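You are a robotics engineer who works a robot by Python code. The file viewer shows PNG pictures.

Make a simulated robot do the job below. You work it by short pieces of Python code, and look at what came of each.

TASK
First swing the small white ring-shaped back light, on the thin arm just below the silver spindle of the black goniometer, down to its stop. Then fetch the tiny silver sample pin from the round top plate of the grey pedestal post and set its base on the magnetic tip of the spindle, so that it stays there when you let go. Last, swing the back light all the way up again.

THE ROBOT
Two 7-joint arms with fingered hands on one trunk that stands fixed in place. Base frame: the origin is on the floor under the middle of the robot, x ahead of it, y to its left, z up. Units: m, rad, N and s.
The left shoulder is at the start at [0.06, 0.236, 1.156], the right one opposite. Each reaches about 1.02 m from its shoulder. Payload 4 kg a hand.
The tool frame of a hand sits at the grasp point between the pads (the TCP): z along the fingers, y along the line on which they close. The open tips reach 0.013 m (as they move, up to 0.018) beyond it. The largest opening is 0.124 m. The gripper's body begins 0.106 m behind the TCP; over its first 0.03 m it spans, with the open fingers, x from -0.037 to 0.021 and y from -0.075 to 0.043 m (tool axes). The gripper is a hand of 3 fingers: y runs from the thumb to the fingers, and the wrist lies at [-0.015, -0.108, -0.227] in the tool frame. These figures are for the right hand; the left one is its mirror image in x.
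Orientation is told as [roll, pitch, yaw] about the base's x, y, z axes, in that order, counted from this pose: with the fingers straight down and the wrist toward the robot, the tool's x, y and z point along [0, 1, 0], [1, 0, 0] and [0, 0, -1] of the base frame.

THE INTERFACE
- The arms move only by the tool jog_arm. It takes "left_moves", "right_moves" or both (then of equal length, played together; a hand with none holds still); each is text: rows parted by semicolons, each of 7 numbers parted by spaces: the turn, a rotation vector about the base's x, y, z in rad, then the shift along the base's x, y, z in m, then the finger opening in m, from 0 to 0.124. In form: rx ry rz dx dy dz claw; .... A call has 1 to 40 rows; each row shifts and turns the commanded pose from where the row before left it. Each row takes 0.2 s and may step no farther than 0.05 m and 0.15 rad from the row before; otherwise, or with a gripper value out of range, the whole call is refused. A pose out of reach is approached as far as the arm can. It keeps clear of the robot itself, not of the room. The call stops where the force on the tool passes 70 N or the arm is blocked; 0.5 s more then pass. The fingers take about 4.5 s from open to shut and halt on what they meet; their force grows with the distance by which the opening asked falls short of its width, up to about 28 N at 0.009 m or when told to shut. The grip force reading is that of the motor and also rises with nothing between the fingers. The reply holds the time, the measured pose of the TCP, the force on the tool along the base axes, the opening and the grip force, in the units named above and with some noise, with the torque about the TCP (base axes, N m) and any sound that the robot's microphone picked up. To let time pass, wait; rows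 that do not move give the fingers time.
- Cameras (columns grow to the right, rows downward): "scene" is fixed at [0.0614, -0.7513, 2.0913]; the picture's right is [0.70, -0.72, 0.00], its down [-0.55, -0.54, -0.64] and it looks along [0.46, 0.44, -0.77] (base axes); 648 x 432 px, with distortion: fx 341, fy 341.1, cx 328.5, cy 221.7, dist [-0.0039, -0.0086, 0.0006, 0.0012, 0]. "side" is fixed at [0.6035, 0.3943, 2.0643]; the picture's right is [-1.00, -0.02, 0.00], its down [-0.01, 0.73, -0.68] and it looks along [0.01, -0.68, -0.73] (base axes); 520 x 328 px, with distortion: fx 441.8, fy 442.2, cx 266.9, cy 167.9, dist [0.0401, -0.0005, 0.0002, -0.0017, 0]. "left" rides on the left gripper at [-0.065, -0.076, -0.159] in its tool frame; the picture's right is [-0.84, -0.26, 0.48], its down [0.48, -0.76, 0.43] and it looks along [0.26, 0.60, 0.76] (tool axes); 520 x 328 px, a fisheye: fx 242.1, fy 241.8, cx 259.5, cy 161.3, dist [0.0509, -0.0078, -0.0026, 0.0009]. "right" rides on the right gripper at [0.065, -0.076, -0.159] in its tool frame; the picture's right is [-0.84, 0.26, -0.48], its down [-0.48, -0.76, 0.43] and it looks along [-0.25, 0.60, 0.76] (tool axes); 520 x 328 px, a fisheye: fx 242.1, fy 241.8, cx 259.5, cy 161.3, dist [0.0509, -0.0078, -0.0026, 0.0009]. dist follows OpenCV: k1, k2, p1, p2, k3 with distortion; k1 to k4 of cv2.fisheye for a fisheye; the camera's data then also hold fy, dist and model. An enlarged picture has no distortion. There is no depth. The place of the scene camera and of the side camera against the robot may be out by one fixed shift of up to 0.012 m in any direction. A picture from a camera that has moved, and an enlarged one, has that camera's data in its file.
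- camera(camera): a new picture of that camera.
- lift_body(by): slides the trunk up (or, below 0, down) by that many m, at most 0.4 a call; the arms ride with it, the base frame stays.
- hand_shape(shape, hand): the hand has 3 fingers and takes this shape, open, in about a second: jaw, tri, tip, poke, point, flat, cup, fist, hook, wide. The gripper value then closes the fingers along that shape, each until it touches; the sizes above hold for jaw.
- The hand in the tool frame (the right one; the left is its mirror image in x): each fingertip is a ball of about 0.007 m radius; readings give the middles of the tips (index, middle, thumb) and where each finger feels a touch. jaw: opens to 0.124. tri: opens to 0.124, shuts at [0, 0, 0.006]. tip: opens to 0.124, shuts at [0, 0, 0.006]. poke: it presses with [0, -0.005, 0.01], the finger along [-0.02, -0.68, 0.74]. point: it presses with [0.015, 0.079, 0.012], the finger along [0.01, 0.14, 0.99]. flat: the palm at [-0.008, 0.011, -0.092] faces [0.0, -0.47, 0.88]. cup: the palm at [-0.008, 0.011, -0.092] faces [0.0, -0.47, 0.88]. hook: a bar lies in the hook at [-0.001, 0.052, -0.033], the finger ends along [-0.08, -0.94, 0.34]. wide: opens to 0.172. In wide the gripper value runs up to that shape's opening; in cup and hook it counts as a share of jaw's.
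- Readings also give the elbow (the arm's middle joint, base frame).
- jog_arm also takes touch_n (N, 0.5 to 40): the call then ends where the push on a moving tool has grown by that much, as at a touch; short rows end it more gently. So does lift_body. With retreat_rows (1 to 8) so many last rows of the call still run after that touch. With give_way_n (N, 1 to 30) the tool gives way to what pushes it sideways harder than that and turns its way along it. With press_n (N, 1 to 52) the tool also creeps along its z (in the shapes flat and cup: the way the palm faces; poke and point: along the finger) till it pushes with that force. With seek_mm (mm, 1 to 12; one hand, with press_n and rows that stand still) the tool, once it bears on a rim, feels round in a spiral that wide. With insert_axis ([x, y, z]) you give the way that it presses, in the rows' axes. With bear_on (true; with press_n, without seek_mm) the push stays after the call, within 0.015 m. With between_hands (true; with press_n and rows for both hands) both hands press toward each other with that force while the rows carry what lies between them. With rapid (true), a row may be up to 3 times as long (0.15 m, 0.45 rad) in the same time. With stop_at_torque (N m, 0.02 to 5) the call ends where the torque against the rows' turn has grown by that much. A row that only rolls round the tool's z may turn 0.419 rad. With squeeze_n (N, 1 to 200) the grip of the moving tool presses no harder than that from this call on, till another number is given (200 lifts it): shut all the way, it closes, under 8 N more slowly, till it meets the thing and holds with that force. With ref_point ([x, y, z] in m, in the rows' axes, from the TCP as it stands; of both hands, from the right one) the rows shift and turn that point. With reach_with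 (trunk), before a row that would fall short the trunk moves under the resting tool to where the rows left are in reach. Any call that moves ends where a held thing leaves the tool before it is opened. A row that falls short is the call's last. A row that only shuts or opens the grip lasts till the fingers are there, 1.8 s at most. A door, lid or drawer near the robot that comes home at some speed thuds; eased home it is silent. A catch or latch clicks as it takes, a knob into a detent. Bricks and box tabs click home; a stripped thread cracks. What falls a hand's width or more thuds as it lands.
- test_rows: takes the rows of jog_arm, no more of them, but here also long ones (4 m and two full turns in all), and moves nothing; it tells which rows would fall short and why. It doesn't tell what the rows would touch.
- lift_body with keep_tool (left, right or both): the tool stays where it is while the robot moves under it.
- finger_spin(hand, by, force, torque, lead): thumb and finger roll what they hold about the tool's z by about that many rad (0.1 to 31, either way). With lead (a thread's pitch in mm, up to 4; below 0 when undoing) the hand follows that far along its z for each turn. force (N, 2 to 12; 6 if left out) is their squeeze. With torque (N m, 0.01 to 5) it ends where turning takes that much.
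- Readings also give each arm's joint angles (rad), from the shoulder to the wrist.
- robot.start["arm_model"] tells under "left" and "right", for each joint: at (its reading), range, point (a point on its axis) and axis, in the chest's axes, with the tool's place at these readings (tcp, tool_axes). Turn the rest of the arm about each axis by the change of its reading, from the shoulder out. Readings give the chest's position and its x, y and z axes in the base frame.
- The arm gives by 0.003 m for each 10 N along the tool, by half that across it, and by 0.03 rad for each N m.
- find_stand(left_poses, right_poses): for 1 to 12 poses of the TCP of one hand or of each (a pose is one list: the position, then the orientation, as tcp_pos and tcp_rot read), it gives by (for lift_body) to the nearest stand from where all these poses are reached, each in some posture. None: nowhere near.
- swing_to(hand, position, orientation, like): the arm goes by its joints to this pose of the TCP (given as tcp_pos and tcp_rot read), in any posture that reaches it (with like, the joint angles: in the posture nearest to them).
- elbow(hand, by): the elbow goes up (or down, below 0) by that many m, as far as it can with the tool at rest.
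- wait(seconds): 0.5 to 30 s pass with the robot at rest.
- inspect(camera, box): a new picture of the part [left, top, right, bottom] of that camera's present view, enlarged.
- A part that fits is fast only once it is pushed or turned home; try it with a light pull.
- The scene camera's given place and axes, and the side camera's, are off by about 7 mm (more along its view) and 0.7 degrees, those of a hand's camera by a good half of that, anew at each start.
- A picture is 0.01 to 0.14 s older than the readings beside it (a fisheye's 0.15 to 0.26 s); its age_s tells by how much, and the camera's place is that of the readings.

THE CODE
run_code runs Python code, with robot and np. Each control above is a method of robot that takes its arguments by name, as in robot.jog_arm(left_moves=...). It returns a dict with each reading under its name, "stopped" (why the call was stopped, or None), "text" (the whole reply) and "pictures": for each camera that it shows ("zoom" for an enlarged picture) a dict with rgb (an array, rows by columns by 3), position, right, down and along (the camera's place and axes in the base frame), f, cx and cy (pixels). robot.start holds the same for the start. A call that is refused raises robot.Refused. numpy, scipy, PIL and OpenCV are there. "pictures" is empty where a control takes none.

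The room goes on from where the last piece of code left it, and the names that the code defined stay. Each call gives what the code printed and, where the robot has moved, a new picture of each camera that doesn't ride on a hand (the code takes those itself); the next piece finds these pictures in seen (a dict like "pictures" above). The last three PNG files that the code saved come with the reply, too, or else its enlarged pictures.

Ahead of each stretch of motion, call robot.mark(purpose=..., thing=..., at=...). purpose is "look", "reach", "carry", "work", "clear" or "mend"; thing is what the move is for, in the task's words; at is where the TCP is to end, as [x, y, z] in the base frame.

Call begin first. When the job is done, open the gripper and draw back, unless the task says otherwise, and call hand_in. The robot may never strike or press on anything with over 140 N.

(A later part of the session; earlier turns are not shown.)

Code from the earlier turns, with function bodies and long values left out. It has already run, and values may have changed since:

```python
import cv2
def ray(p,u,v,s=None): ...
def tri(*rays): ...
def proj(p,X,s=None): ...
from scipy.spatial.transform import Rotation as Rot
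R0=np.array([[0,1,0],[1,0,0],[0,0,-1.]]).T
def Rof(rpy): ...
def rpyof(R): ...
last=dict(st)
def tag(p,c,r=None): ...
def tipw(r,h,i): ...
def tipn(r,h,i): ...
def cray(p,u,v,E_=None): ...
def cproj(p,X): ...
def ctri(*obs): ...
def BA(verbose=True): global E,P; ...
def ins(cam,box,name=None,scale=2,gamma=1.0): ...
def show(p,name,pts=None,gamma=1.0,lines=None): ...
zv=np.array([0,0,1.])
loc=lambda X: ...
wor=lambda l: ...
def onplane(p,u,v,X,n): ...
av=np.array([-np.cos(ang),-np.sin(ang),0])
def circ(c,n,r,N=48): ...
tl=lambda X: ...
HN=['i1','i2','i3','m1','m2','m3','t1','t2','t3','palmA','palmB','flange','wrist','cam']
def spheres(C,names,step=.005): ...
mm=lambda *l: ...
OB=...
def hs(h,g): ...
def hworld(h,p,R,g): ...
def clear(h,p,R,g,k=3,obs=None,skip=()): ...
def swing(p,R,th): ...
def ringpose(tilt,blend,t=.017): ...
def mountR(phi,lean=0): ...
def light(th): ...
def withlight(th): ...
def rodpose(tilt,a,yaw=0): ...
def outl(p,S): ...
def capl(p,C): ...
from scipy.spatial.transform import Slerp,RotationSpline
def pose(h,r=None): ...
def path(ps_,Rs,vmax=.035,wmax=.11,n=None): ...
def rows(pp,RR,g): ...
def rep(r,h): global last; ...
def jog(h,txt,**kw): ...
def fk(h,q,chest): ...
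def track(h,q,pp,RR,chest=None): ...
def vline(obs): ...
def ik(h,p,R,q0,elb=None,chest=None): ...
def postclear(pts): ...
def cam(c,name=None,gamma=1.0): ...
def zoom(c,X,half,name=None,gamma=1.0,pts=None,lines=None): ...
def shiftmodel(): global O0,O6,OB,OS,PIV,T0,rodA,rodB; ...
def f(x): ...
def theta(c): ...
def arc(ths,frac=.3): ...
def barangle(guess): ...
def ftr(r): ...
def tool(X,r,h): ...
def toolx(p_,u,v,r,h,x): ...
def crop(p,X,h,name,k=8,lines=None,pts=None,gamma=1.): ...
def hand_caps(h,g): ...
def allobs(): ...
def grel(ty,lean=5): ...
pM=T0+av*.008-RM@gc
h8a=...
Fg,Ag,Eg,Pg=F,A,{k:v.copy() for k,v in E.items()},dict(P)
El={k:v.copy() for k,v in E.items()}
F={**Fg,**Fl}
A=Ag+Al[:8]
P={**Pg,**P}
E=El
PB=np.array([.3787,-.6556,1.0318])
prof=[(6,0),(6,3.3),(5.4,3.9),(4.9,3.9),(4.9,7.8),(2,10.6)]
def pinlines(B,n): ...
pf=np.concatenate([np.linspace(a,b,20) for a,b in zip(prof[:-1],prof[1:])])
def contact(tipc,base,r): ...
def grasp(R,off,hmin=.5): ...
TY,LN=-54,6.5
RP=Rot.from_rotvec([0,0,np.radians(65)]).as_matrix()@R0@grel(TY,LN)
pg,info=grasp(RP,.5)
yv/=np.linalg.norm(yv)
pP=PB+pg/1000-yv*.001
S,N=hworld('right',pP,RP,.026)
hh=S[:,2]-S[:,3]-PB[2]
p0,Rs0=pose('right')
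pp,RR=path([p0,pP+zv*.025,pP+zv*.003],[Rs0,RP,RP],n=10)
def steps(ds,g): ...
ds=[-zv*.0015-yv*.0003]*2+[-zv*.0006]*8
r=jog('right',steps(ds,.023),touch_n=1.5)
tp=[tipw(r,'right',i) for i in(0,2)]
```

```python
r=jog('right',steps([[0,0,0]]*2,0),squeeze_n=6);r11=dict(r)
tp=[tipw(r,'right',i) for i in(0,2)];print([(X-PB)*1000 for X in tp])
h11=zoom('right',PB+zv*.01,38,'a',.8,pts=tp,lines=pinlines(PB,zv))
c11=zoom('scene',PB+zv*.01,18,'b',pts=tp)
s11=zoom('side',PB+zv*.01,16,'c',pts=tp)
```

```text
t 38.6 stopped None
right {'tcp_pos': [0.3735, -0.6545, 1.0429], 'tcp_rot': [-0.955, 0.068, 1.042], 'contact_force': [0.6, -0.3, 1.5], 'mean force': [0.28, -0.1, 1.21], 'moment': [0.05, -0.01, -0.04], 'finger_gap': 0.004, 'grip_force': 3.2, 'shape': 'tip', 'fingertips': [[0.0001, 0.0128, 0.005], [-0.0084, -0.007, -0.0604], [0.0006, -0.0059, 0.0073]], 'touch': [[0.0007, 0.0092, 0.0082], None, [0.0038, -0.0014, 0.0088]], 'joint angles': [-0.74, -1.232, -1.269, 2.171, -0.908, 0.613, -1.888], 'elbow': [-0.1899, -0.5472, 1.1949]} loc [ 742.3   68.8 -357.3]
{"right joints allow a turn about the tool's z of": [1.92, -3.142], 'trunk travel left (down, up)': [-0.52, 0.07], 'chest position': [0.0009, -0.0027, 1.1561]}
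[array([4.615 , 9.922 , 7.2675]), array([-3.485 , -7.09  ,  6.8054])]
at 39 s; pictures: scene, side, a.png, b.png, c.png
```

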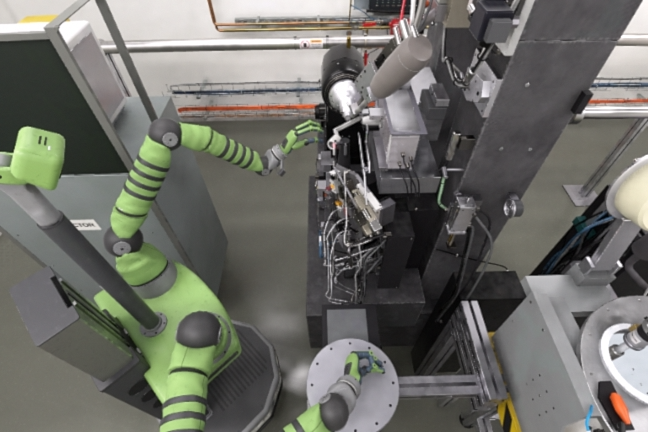

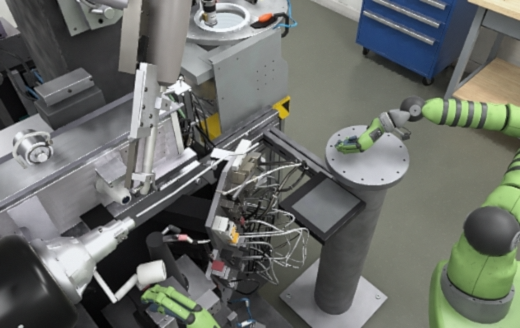

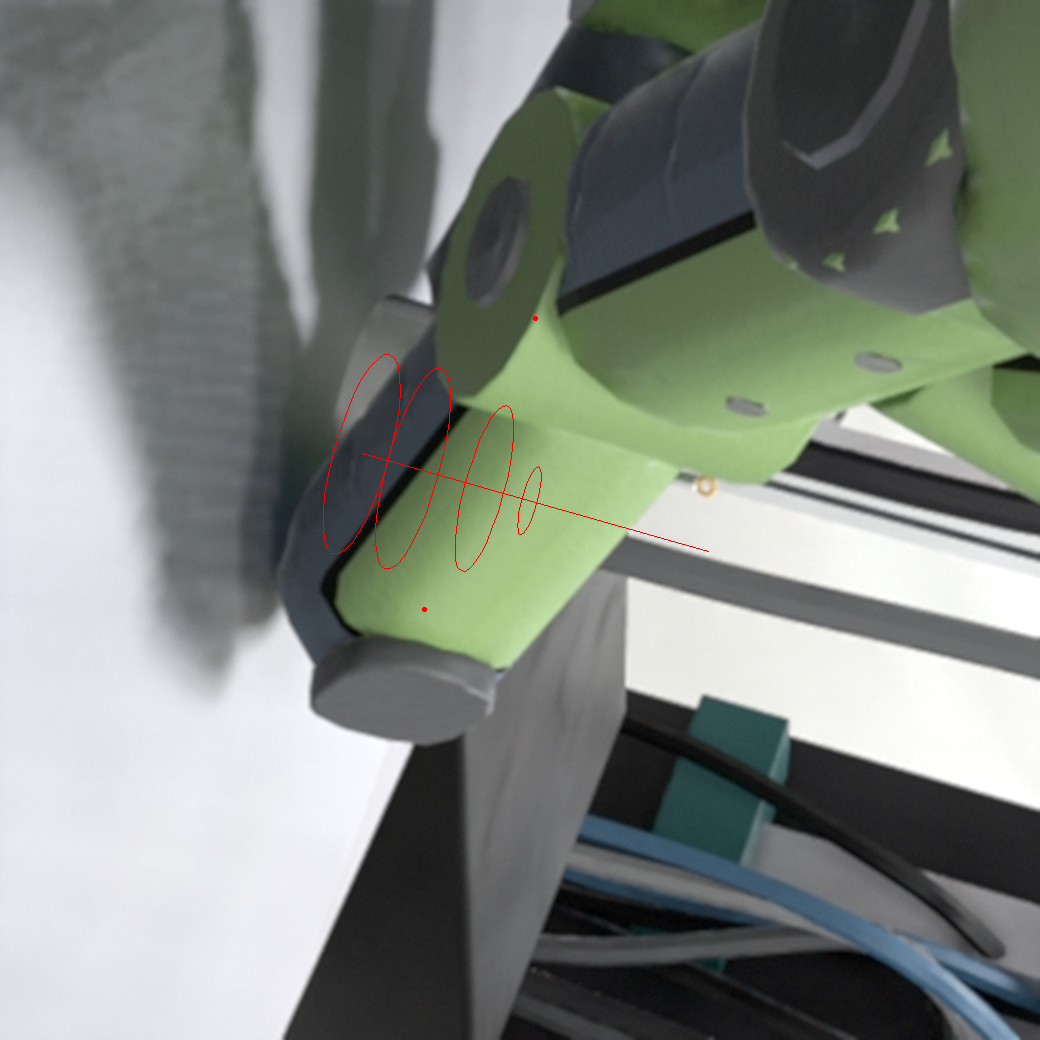

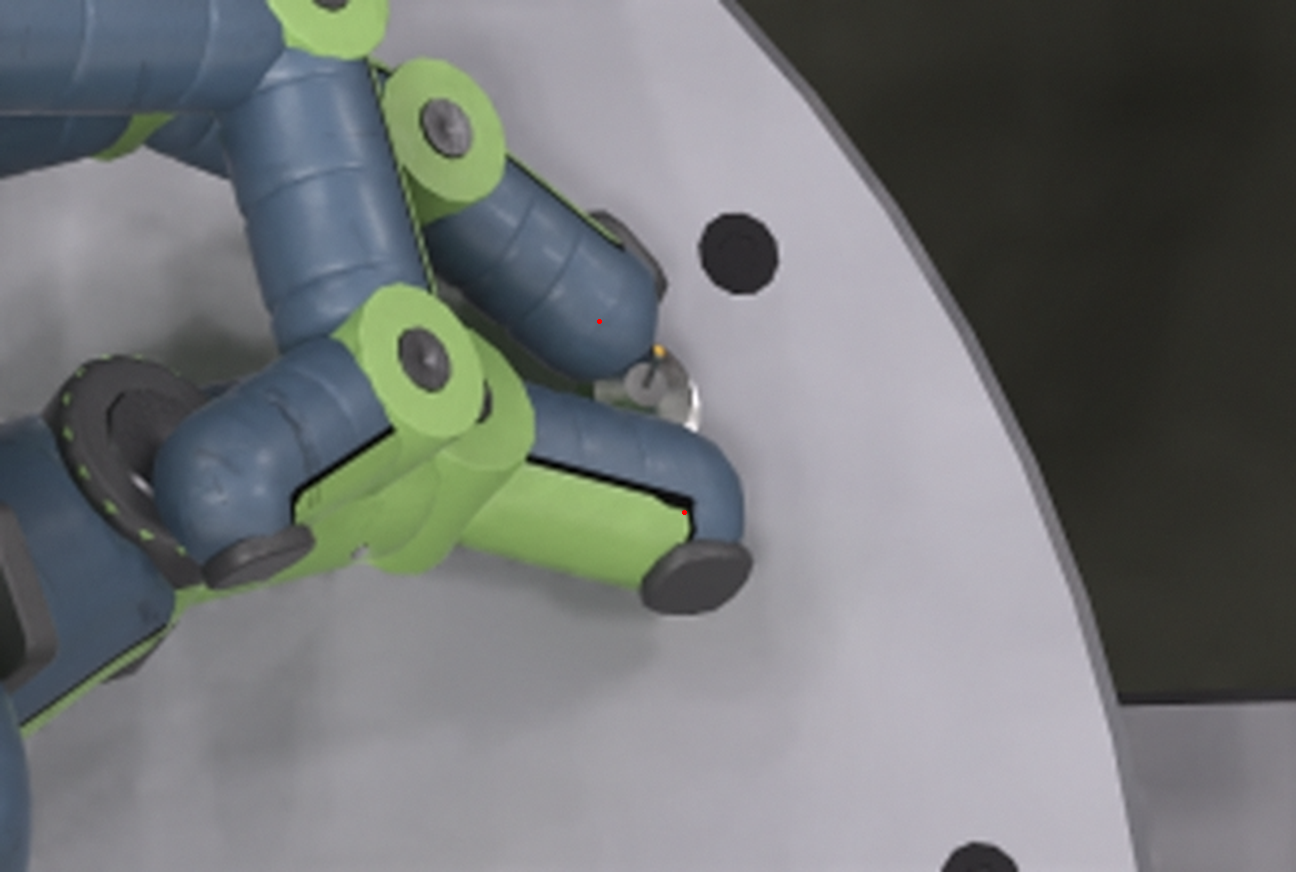

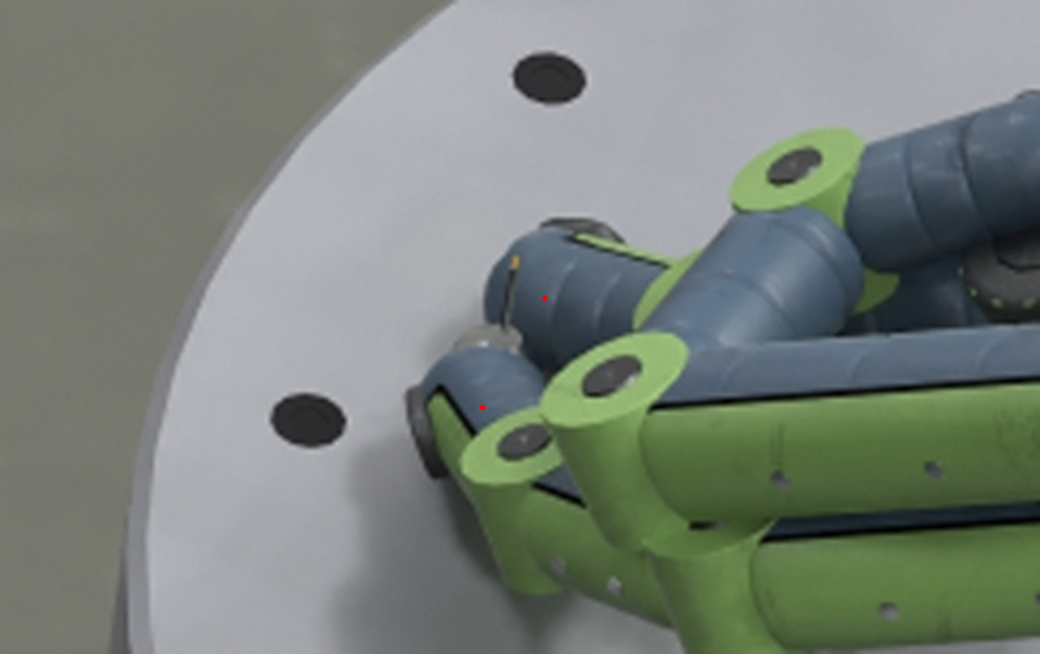

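```python
robot.mark(purpose='carry',thing='sample pin',at=pM.tolist())
r=jog('right',steps([zv*.001,zv*.0015,zv*.002,zv*.002,zv*.0015],0),squeeze_n=3);r12=dict(r)
tp=[tipw(r,'right',i) for i in(0,2)];print([(X-PB)*1000 for X in tp])
g=np.mean(tp,0)
h12=zoom('right',g,38,'a',.8,pts=tp)
c12=zoom('scene',g,18,'b',pts=tp)
s12=zoom('side',g,16,'c',pts=tp)
```

```text
t 40.0 stopped None
right {'tcp_pos': [0.3728, -0.6542, 1.0493], 'tcp_rot': [-0.955, 0.068, 1.042], 'contact_force': [-0.1, -0.1, 0.3], 'moment': [0.01, 0.03, 0.02], 'finger_gap': 0.0034, 'grip_force': 2.8, 'shape': 'tip', 'fingertips': [[0.0011, 0.0115, 0.005], [-0.0088, -0.0081, -0.0611], [0.0006, -0.0059, 0.0073]], 'touch': [[0.0013, 0.0068, 0.0083], None, [0.0007, -0.0002, 0.008]], 'joint angles': [-0.737, -1.225, -1.253, 2.169, -0.897, 0.623, -1.883], 'elbow': [-0.1902, -0.5452, 1.1983]} loc [ 742.6   68.1 -350.9]
{"right joints allow a turn about the tool's z of": [1.92, -3.142], 'trunk travel left (down, up)': [-0.52, 0.07], 'chest position': [0.001, -0.0028, 1.1561]}
[array([ 2.734 ,  9.3456, 12.9414]), array([-4.185 , -6.79  , 13.2054])]
at 40 s; pictures: scene, side, a.png, b.png, c.png
```

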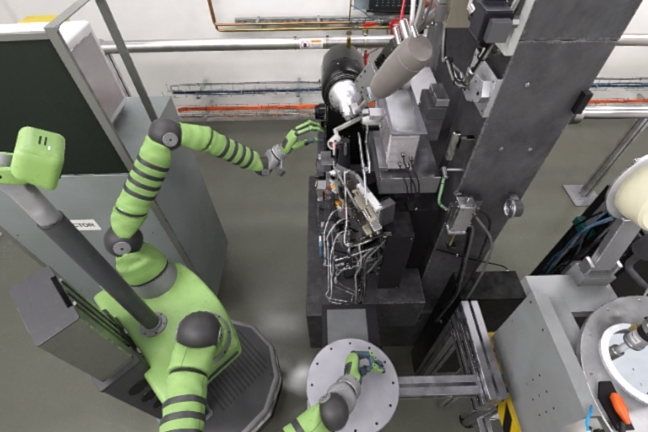

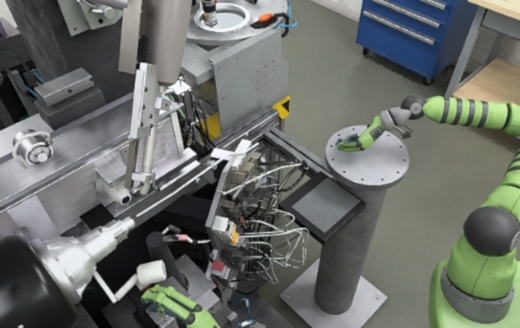

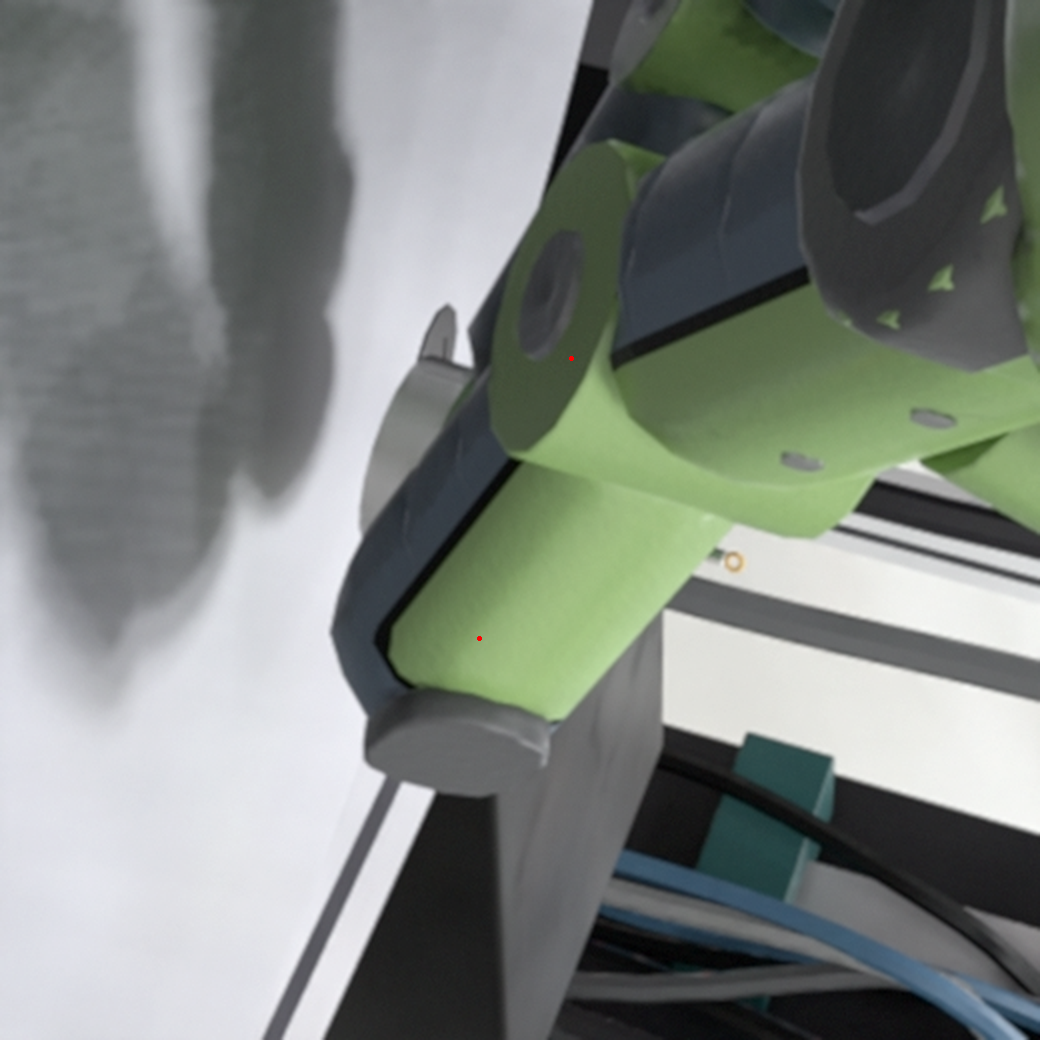

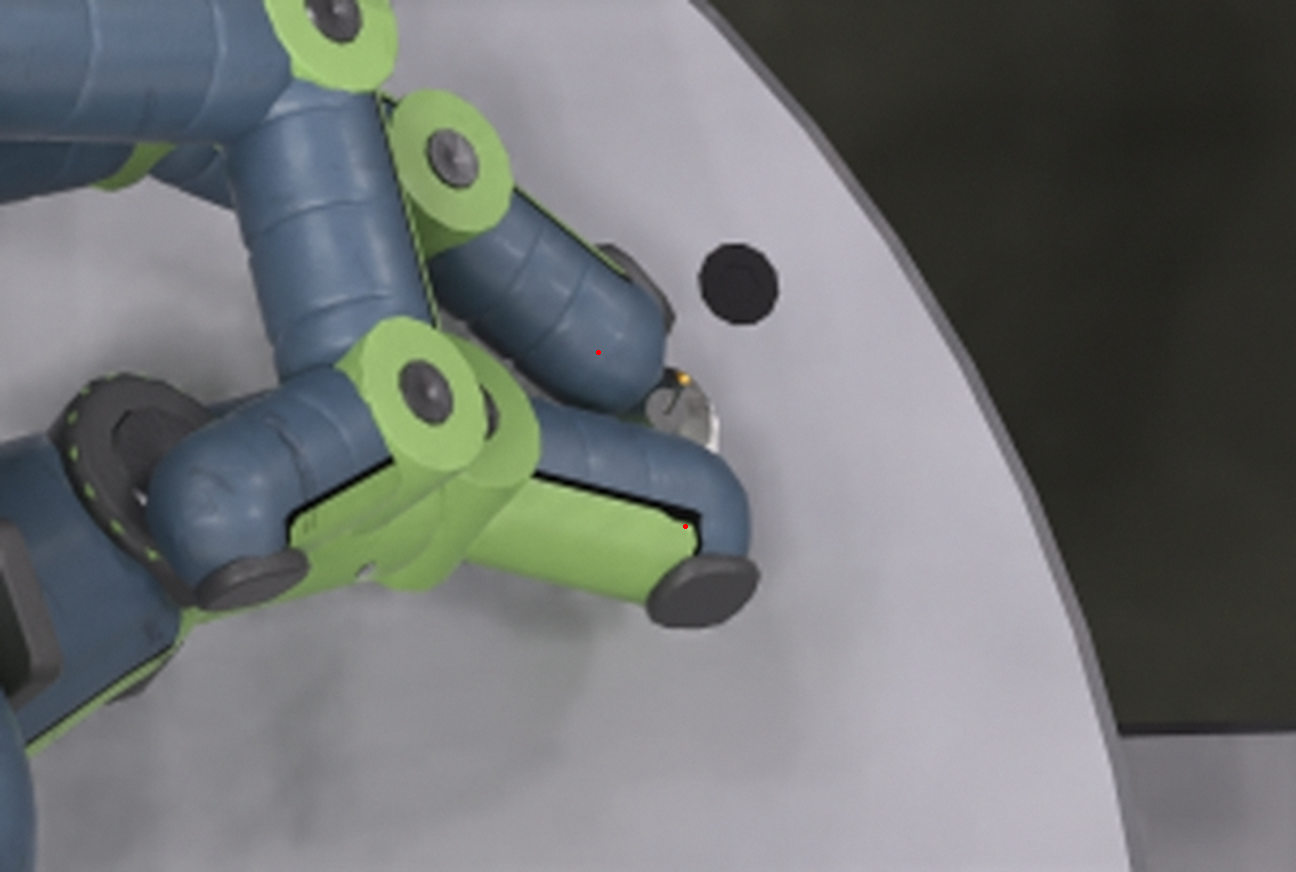

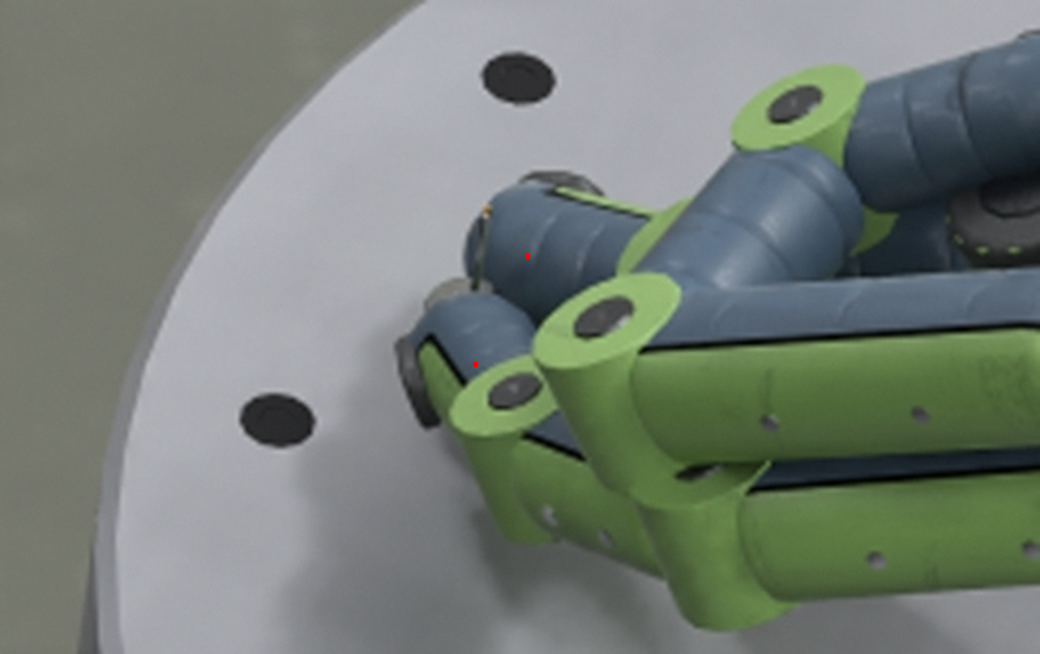

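```python
def findloop(p,X,rad=40):
    u,v=(cproj(p,X)+.5)/p['s']-.5;a=p['rgb'].astype(float);sc=a[...,0]-np.maximum(a[...,2],a[...,2]+2*(a[...,1]-a[...,0]*.85))
    yy,xx=np.mgrid[:a.shape[0],:a.shape[1]];sc[(xx-u)**2+(yy-v)**2>rad**2]=0
    j=np.unravel_index(cv2.GaussianBlur(sc,(0,0),1.2).argmax(),sc.shape);w=np.clip(sc-.4*sc.max(),0,None)*((xx-j[1])**2+(yy-j[0])**2<16**2)
    return (p,float(((w*xx).sum()/w.sum()+.5)*p['s']-.5),float(((w*yy).sum()/w.sum()+.5)*p['s']-.5))
for rr_,o,o2 in((r11,[(h11,706,486),(c11,659,351),(s11,515,261)],[(c11,644,383),(s11,505,337)]),(r12,[(h12,733,561),(c12,684,379),(s12,486,211)],[(c12,667,411),(s12,474,288)])):
    X,e=ctri(*o);print('loop',tool(X,rr_,'right'),(X-PB)*1000,e,'cone',tool(ctri(*o2)[0],rr_,'right'))
r=rep(robot.wait(seconds=3),'right');r13=dict(r)
h13=zoom('right',g,38,'a',.8);c13=zoom('scene',g,18,'b');s13=zoom('side',g,16,'c')
o=[findloop(p,X) for p in(h13,c13,s13)];print([a[1:] for a in o]);X,e=ctri(*o);print(tool(X,r,'right'),e)
```

```text
loop [-11.3   4.5  -1.1] [ 2.2858  2.6876 20.6613] [0.0008, 0.0001, 0.0007] cone [-3.   5.2  4.5]
loop [-11.5   2.7   1.5] [ 2.4791  0.2725 25.8066] [0.0004, 0.0002, 0.0005] cone [-3.1  3.8  7. ]
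t 43.0 stopped None
right {'tcp_pos': [0.3728, -0.6542, 1.0493], 'tcp_rot': [-0.955, 0.068, 1.042], 'contact_force': [-0.2, 0.5, -0.2], 'mean force': [0.04, -0.19, -0.06], 'moment': [0.01, 0.01, 0.01], 'finger_gap': 0.0033, 'grip_force': 2.9, 'shape': 'tip', 'fingertips': [[0.0011, 0.0115, 0.005], [-0.0089, -0.0081, -0.0629], [0.0018, -0.0063, 0.0068]], 'touch': [[0.0013, 0.0069, 0.0074], None, [0.0011, -0.0003, 0.0075]], 'joint angles': [-0.737, -1.225, -1.251, 2.169, -0.897, 0.623, -1.883], 'elbow': [-0.1902, -0.5452, 1.1983]} loc [ 742.6   68.1 -350.9]
{'trunk travel left (down, up)': [-0.52, 0.07], 'chest position': [0.001, -0.0028, 1.1561]}
[(726.1171642980283, 566.8567589493966), (683.3594965675057, 384.5324942791762), (490.59942638623323, 209.45831739961758)]
[-11.2   2.1   1.4] [0.0005, 0.0003, 0.0005]
at 43 s; pictures: scene, side, a.png, b.png, c.png
```

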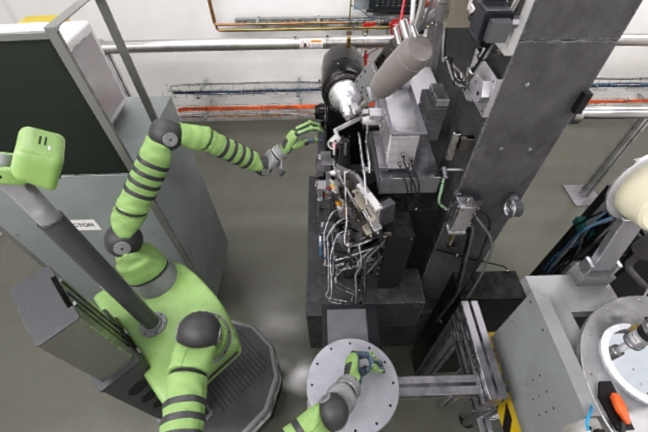

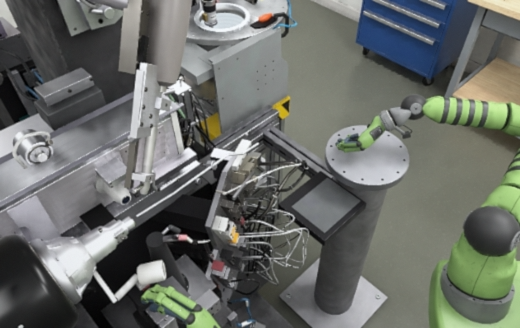

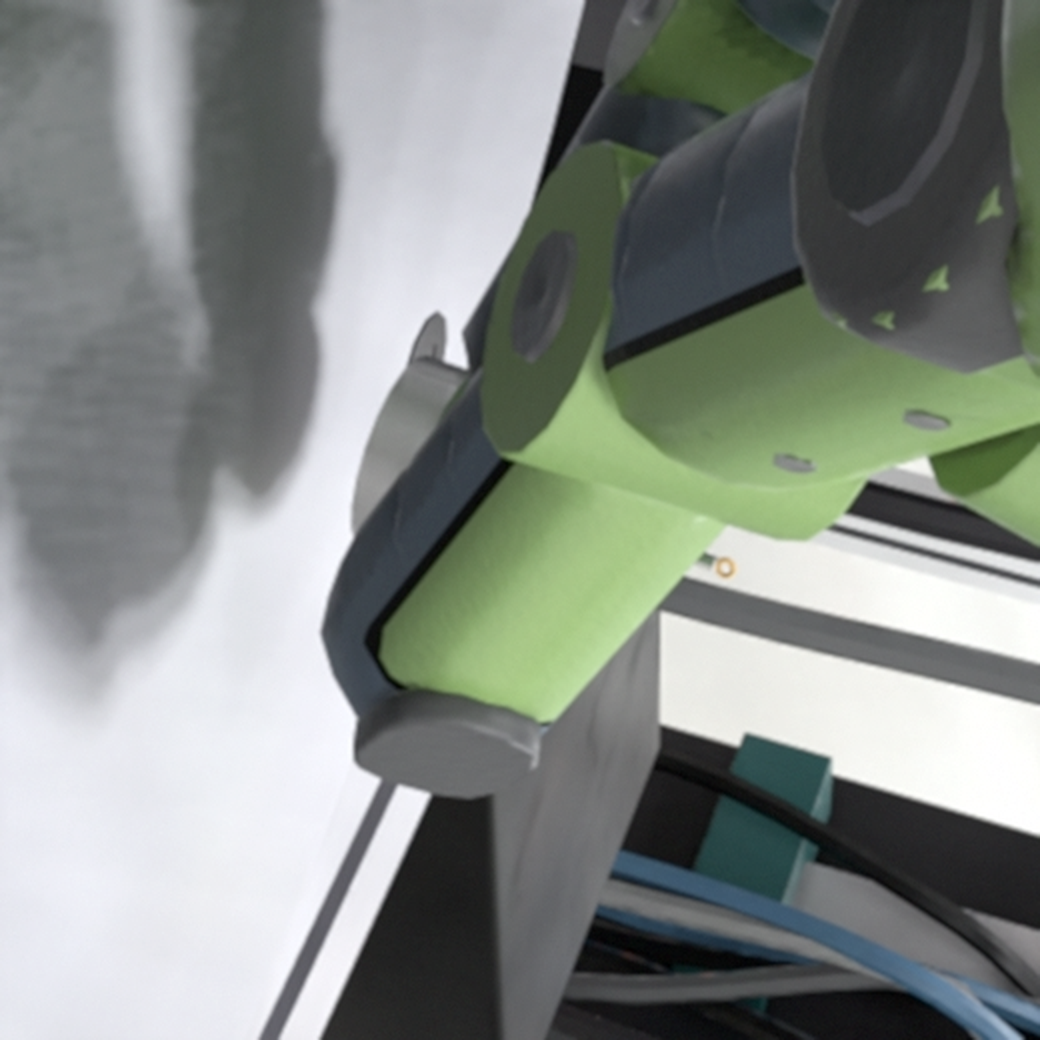

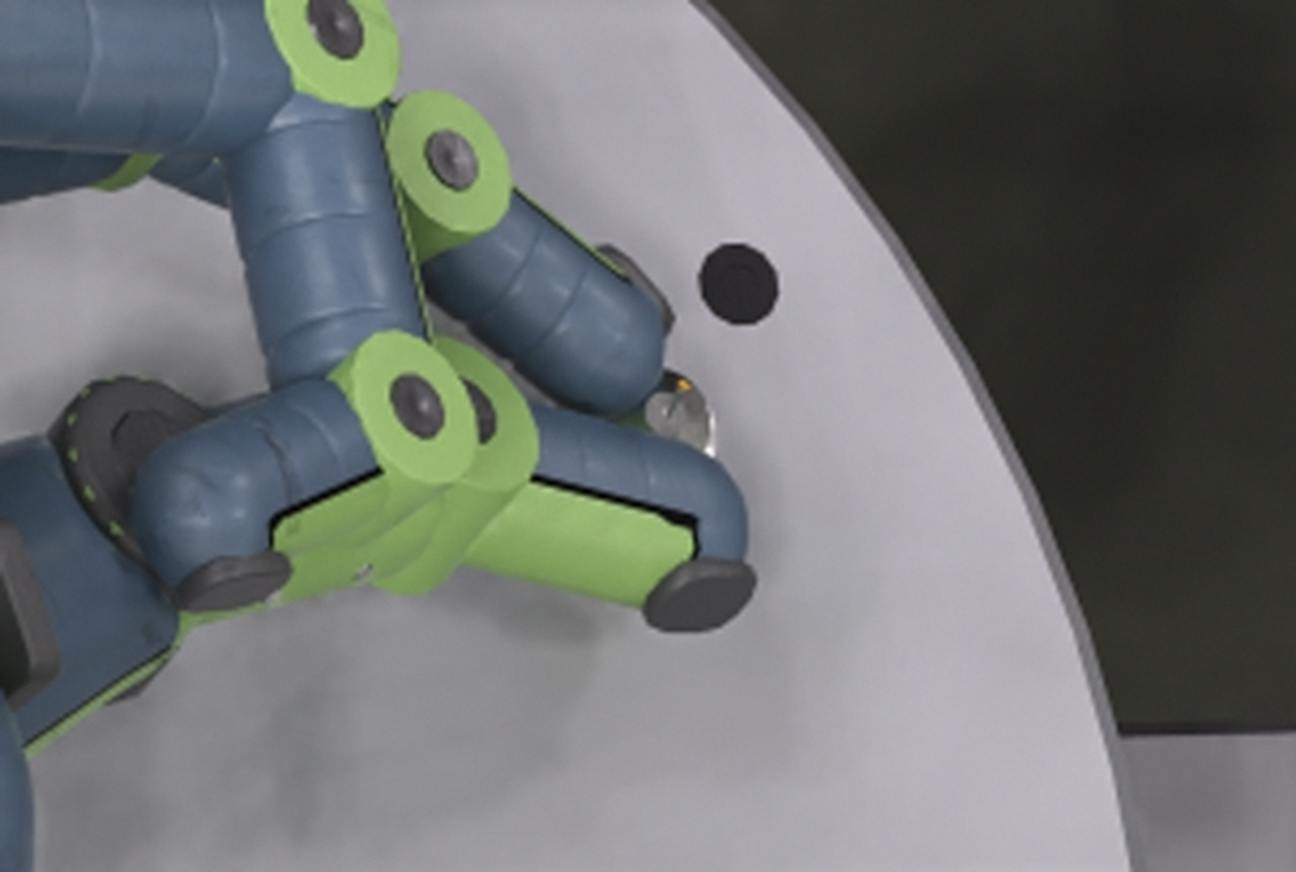

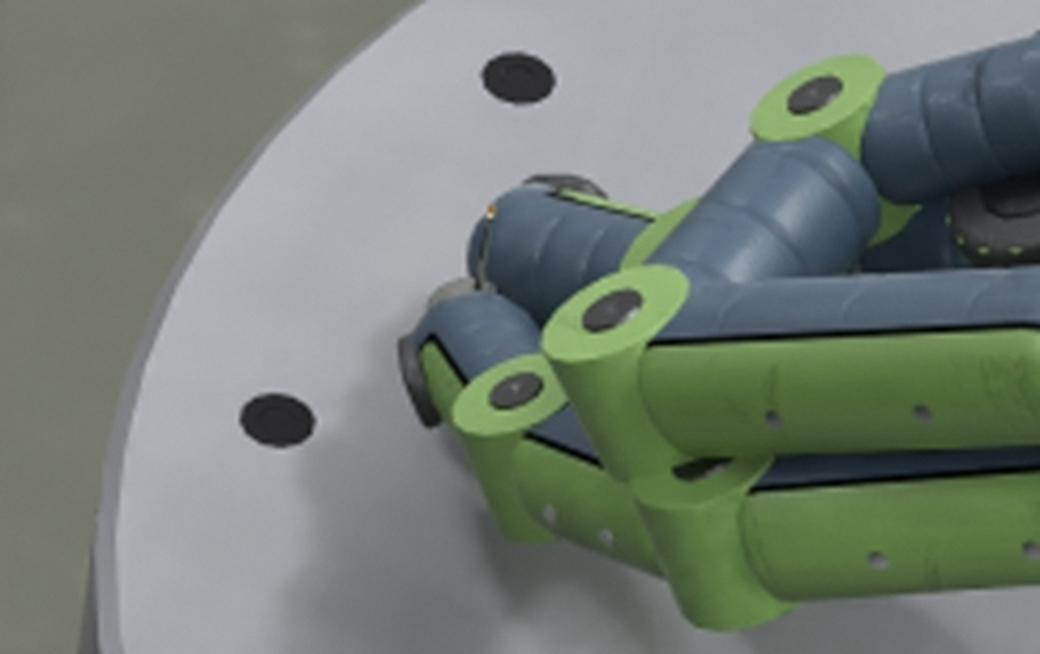

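```python
nT=-np.array([.82,.12,.56]);nT/=np.linalg.norm(nT);loopT=np.array([-11.3,2.4,1.4])/1000;baseT=loopT-nT*.0216
def mountpose(phi,off):
    R=mountR(np.radians(phi))@grel(TY,LN);n=R@nT;w_=np.cross(n,av);R=Rot.from_rotvec(w_/np.linalg.norm(w_)*np.arcsin(np.linalg.norm(w_))).as_matrix()@R
    return mm(*off)-R@baseT,R
OB['wire']=(P['wire'],mm(309,-20,-105),.006);OB['wire2']=(mm(309,-20,-105),P['tie'],.012);OB['wire3']=(mm(240,-60,-230),mm(420,-100,-300),.03);OB['rod2']=(mm(261,40,-45),mm(349,39,-69),.02)
OS,ON=spheres(list(OB.values()),list(OB));OA=allobs()
for phi in(-98,-94,-90,-86):
    print(phi,clear('right',*mountpose(phi,(0,0,0)),.010,4,OA,skip=('sp1','sp2','stud')),clear('right',*mountpose(phi,(8,0,0)),.022,2,OA,skip=('sp1','sp2','stud')),clear('right',*mountpose(phi,(25,-35,3)),.010,2,OA))
pM,RM=mountpose(-92,(0,0,0));pA=mountpose(-92,(24,-32,2))[0]
p0,Rs0=pose('right');SL=Slerp([0,1],Rot.from_matrix([Rs0,RM]));sl=lambda t:SL(t).as_matrix()
Rz=lambda d:Rot.from_rotvec([0,0,np.radians(d)]).as_matrix()
W=[p0,np.array([.39,-.63,1.17]),np.array([.48,-.47,1.37]),np.array([.65,-.21,1.44]),pA]
WR=[Rs0,sl(.15),Rz(-12)@sl(.55),Rz(-10)@sl(.9),RM]
pp,RR=path(W,WR,vmax=.03,wmax=.09);print(len(pp))
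def armclear(pts):
    S,N=spheres([(pts[1],pts[3],.06),(pts[3],pts[5],.058)],['up','fore']);D=np.linalg.norm(S[:,None,:3]-OA[0][None,:,:3],axis=2)-S[:,None,3]-OA[0][None,:,3]
    i,j=np.unravel_index(D.argmin(),D.shape);return round(D[i,j]*1000),N[i],OA[1][j]
for i,(q,pts) in enumerate(track('right',last['right_joint angles'],pp,RR)):
    if i%2==0 or i==len(pp)-1: print(i,pp[i].round(2),q.round(2),pts[3].round(2),pts[5].round(2),clear('right',pp[i],RR[i],.01,1,OA),armclear(pts))
print(robot.test_rows(right_moves=rows(pp,RR,0))['text'])
```

```text
-98 [(26, 'm1', 'noz'), (27, 'm1', 'nozpin'), (29, 't1', 'pink'), (31, 'm1', 'nozblk')] [(21, 'i2', 'noz'), (26, 't1', 'pink')] [(32, 't3', 'pink'), (39, 't3', 'pink2')]
-94 [(23, 'm1', 'noz'), (24, 'm1', 'nozpin'), (27, 'm1', 'nozblk'), (30, 'cam', 'L')] [(19, 'i2', 'noz'), (25, 'm1', 'nozblk')] [(31, 't3', 'pink'), (38, 't3', 'pink2')]
-90 [(20, 'm1', 'nozpin'), (21, 'm1', 'noz'), (24, 'm1', 'nozblk'), (32, 'cam', 'L')] [(18, 'i2', 'noz'), (21, 'm1', 'nozblk')] [(31, 't3', 'pink'), (38, 't3', 'pink2')]
-86 [(17, 'm1', 'nozpin'), (18, 'm1', 'noz'), (21, 'm1', 'nozblk'), (29, 'm1', 'nozbar')] [(16, 'i2', 'noz'), (18, 'm1', 'nozblk')] [(32, 't3', 'pink'), (39, 't3', 'pink2')]
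38
0 [ 0.37 -0.65  1.05] [-0.74 -1.22 -1.26  2.17 -0.9   0.62 -1.88] [-0.19 -0.55  1.2 ] [ 0.17 -0.65  1.2 ] [(270, 'm1', 'wire3')] (341, 'up', 'wire3')
2 [ 0.37 -0.65  1.07] [-0.74 -1.22 -1.22  2.17 -0.86  0.63 -1.86] [-0.19 -0.55  1.2 ] [ 0.17 -0.65  1.21] [(269, 'm1', 'wire3')] (341, 'up', 'wire3')
4 [ 0.38 -0.64  1.12] [-0.74 -1.22 -1.12  2.15 -0.78  0.66 -1.8 ] [-0.19 -0.55  1.21] [ 0.17 -0.65  1.25] [(258, 'm1', 'wire2')] (341, 'up', 'wire3')
6 [ 0.39 -0.63  1.17] [-0.74 -1.2  -1.03  2.14 -0.69  0.64 -1.72] [-0.18 -0.55  1.22] [ 0.17 -0.64  1.29] [(233, 'm1', 'wire2')] (341, 'up', 'wire3')
8 [ 0.4  -0.61  1.22] [-0.73 -1.16 -0.96  2.16 -0.63  0.56 -1.6 ] [-0.18 -0.55  1.24] [ 0.17 -0.62  1.32] [(209, 'm1', 'wire2')] (341, 'up', 'wire3')
10 [ 0.42 -0.58  1.26] [-0.7  -1.09 -0.89  2.2  -0.58  0.4  -1.46] [-0.18 -0.54  1.27] [ 0.18 -0.59  1.35] [(187, 'i1', 'wire2')] (341, 'up', 'wire3')
12 [ 0.43 -0.55  1.3 ] [-0.64 -0.98 -0.82  2.27 -0.53  0.19 -1.31] [-0.18 -0.52  1.31] [ 0.19 -0.55  1.37] [(168, 'i1', 'wire2')] (326, 'fore', 'wire2')
14 [ 0.46 -0.51  1.34] [-0.53 -0.84 -0.72  2.33 -0.43 -0.05 -1.17] [-0.16 -0.49  1.37] [ 0.21 -0.5   1.38] [(154, 'i2', 'wire2')] (298, 'fore', 'wire2')
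16 [ 0.48 -0.47  1.37] [-0.39 -0.69 -0.55  2.39 -0.28 -0.29 -1.07] [-0.14 -0.45  1.43] [ 0.23 -0.45  1.39] [(143, 't3', 'wire2')] (270, 'fore', 'wire2')
18 [ 0.5  -0.43  1.39] [-0.28 -0.57 -0.36  2.42 -0.08 -0.5  -1.04] [-0.11 -0.42  1.47] [ 0.25 -0.39  1.4 ] [(127, 'i3', 'rod2')] (245, 'fore', 'wire2')
20 [ 0.53 -0.38  1.41] [-0.23 -0.46 -0.19  2.42  0.13 -0.69 -1.05] [-0.08 -0.4   1.49] [ 0.28 -0.34  1.4 ] [(101, 't3', 'rod2')] (225, 'fore', 'wire2')
22 [ 0.56 -0.34  1.43] [-0.24 -0.34 -0.07  2.39  0.28 -0.87 -1.06] [-0.03 -0.39  1.51] [ 0.31 -0.29  1.4 ] [(85, 't3', 'rod2')] (211, 'fore', 'wire2')
24 [ 0.58 -0.29  1.44] [-0.28 -0.2   0.    2.34  0.36 -1.04 -1.05] [ 0.02 -0.38  1.53] [ 0.34 -0.24  1.4 ] [(77, 't3', 'bar')] (204, 'fore', 'wire2')
26 [ 0.62 -0.25  1.44] [-0.31 -0.05  0.05  2.27  0.4  -1.18 -1.01] [ 0.08 -0.37  1.53] [ 0.38 -0.2   1.39] [(72, 't3', 'bar')] (195, 'fore', 'wire2')
28 [ 0.65 -0.21  1.44] [-0.34  0.09  0.07  2.18  0.41 -1.27 -0.97] [ 0.13 -0.35  1.53] [ 0.41 -0.16  1.38] [(69, 't3', 'bar')] (181, 'fore', 'bar')
30 [ 0.69 -0.17  1.43] [-0.35  0.22  0.08  2.08  0.39 -1.32 -0.92] [ 0.18 -0.32  1.53] [ 0.45 -0.13  1.37] [(64, 't3', 'bar')] (162, 'fore', 'bar')
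32 [ 0.73 -0.13  1.42] [-0.35  0.35  0.09  1.97  0.36 -1.34 -0.87] [ 0.22 -0.3   1.52] [ 0.49 -0.1   1.35] [(67, 'i3', 'nozblk')] (139, 'fore', 'bar')
34 [ 0.77 -0.1   1.41] [-0.35  0.48  0.1   1.84  0.32 -1.34 -0.82] [ 0.26 -0.28  1.5 ] [ 0.53 -0.07  1.33] [(41, 'i3', 'noz')] (104, 'fore', 'L')
36 [ 0.79 -0.08  1.4 ] [-0.35  0.56  0.1   1.76  0.29 -1.34 -0.8 ] [ 0.29 -0.26  1.48] [ 0.55 -0.06  1.32] [(31, 't3', 'pink')] (76, 'fore', 'L')
37 [ 0.8  -0.08  1.4 ] [-0.35  0.57  0.1   1.75  0.29 -1.34 -0.79] [ 0.29 -0.26  1.48] [ 0.56 -0.06  1.32] [(31, 't3', 'pink')] (73, 'fore', 'L')
every row is in reach
right fingertips at the last pose, as now bent (base frame): [[0.802, -0.079, 1.411], [0.732, -0.077, 1.399], [0.802, -0.079, 1.392]]
at 43 s; pictures: scene, side
```

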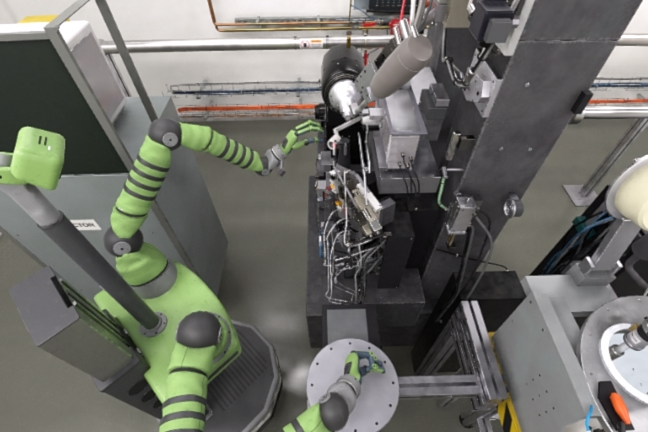

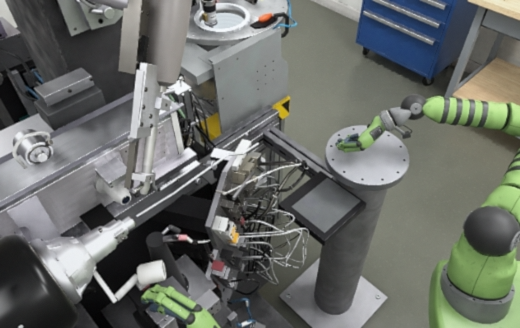

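```python
pB=mountpose(-92,(85,-50,15))[0]
pp,RR=path(W[:-1]+[pB],WR,vmax=.03,wmax=.09)
tr_=track('right',last['right_joint angles'],pp,RR)
cmin=min(clear('right',p,R,.01,1,OA)[0] for p,R in zip(pp,RR));print(len(pp),cmin,tr_[-1][0].round(2),tr_[-1][1][3])
if cmin[0]>40 and len(pp)<=41:
    robot.mark(purpose='carry',thing='sample pin',at=pM.tolist())
    r=jog('right',rows(pp,RR,0));r14=dict(r);print(r['left_tcp_pos'],r['left_elbow'])
    E={k:v.copy() for k,v in Eg.items()};E['right']=El['right'].copy()
    p0,Rs0=pose('right');B=p0+Rs0@baseT;n=Rs0@nT
    h14=zoom('right',B+n*.008,38,'a',.8,lines=pinlines(B,n))
    l14=zoom('left',B+n*.008,28,'b',.8,lines=pinlines(B,n))
    s14=zoom('side',B+n*.008,24,'c',.8,lines=pinlines(B,n))
```

```text
36 (58, 't3', 'pink') [-0.33  0.41  0.12  1.94  0.3  -1.38 -0.78] [ 0.2433 -0.2934  1.5073]
t 51.0 stopped None
right {'tcp_pos': [0.7393, -0.1103, 1.4136], 'tcp_rot': [-0.475, -1.439, 0.297], 'contact_force': [-0.6, 0.4, 0.0], 'moment': [-0.02, 0.02, 0.01], 'finger_gap': 0.0033, 'grip_force': 3.1, 'shape': 'tip', 'fingertips': [[0.0011, 0.0115, 0.005], [-0.0089, -0.0081, -0.0629], [0.0018, -0.0063, 0.0068]], 'touch': [[0.0017, 0.0072, 0.0082], None, [0.0014, -0.0001, 0.0065]], 'joint angles': [-0.347, 0.4, 0.096, 1.953, 0.297, -1.372, -0.764], 'elbow': [0.2391, -0.289, 1.5102]} loc [ 98.8 -57.3  13.4]
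{"right joints allow a turn about the tool's z of": [4.363, -4.887], 'trunk travel left (down, up)': [-0.52, 0.07], 'chest position': [0.0029, 0.0002, 1.1565]}
[0.8131, 0.0232, 1.2872] [0.3393, 0.2385, 1.4412]
at 51 s; pictures: scene, side, a.png, b.png, c.png
```

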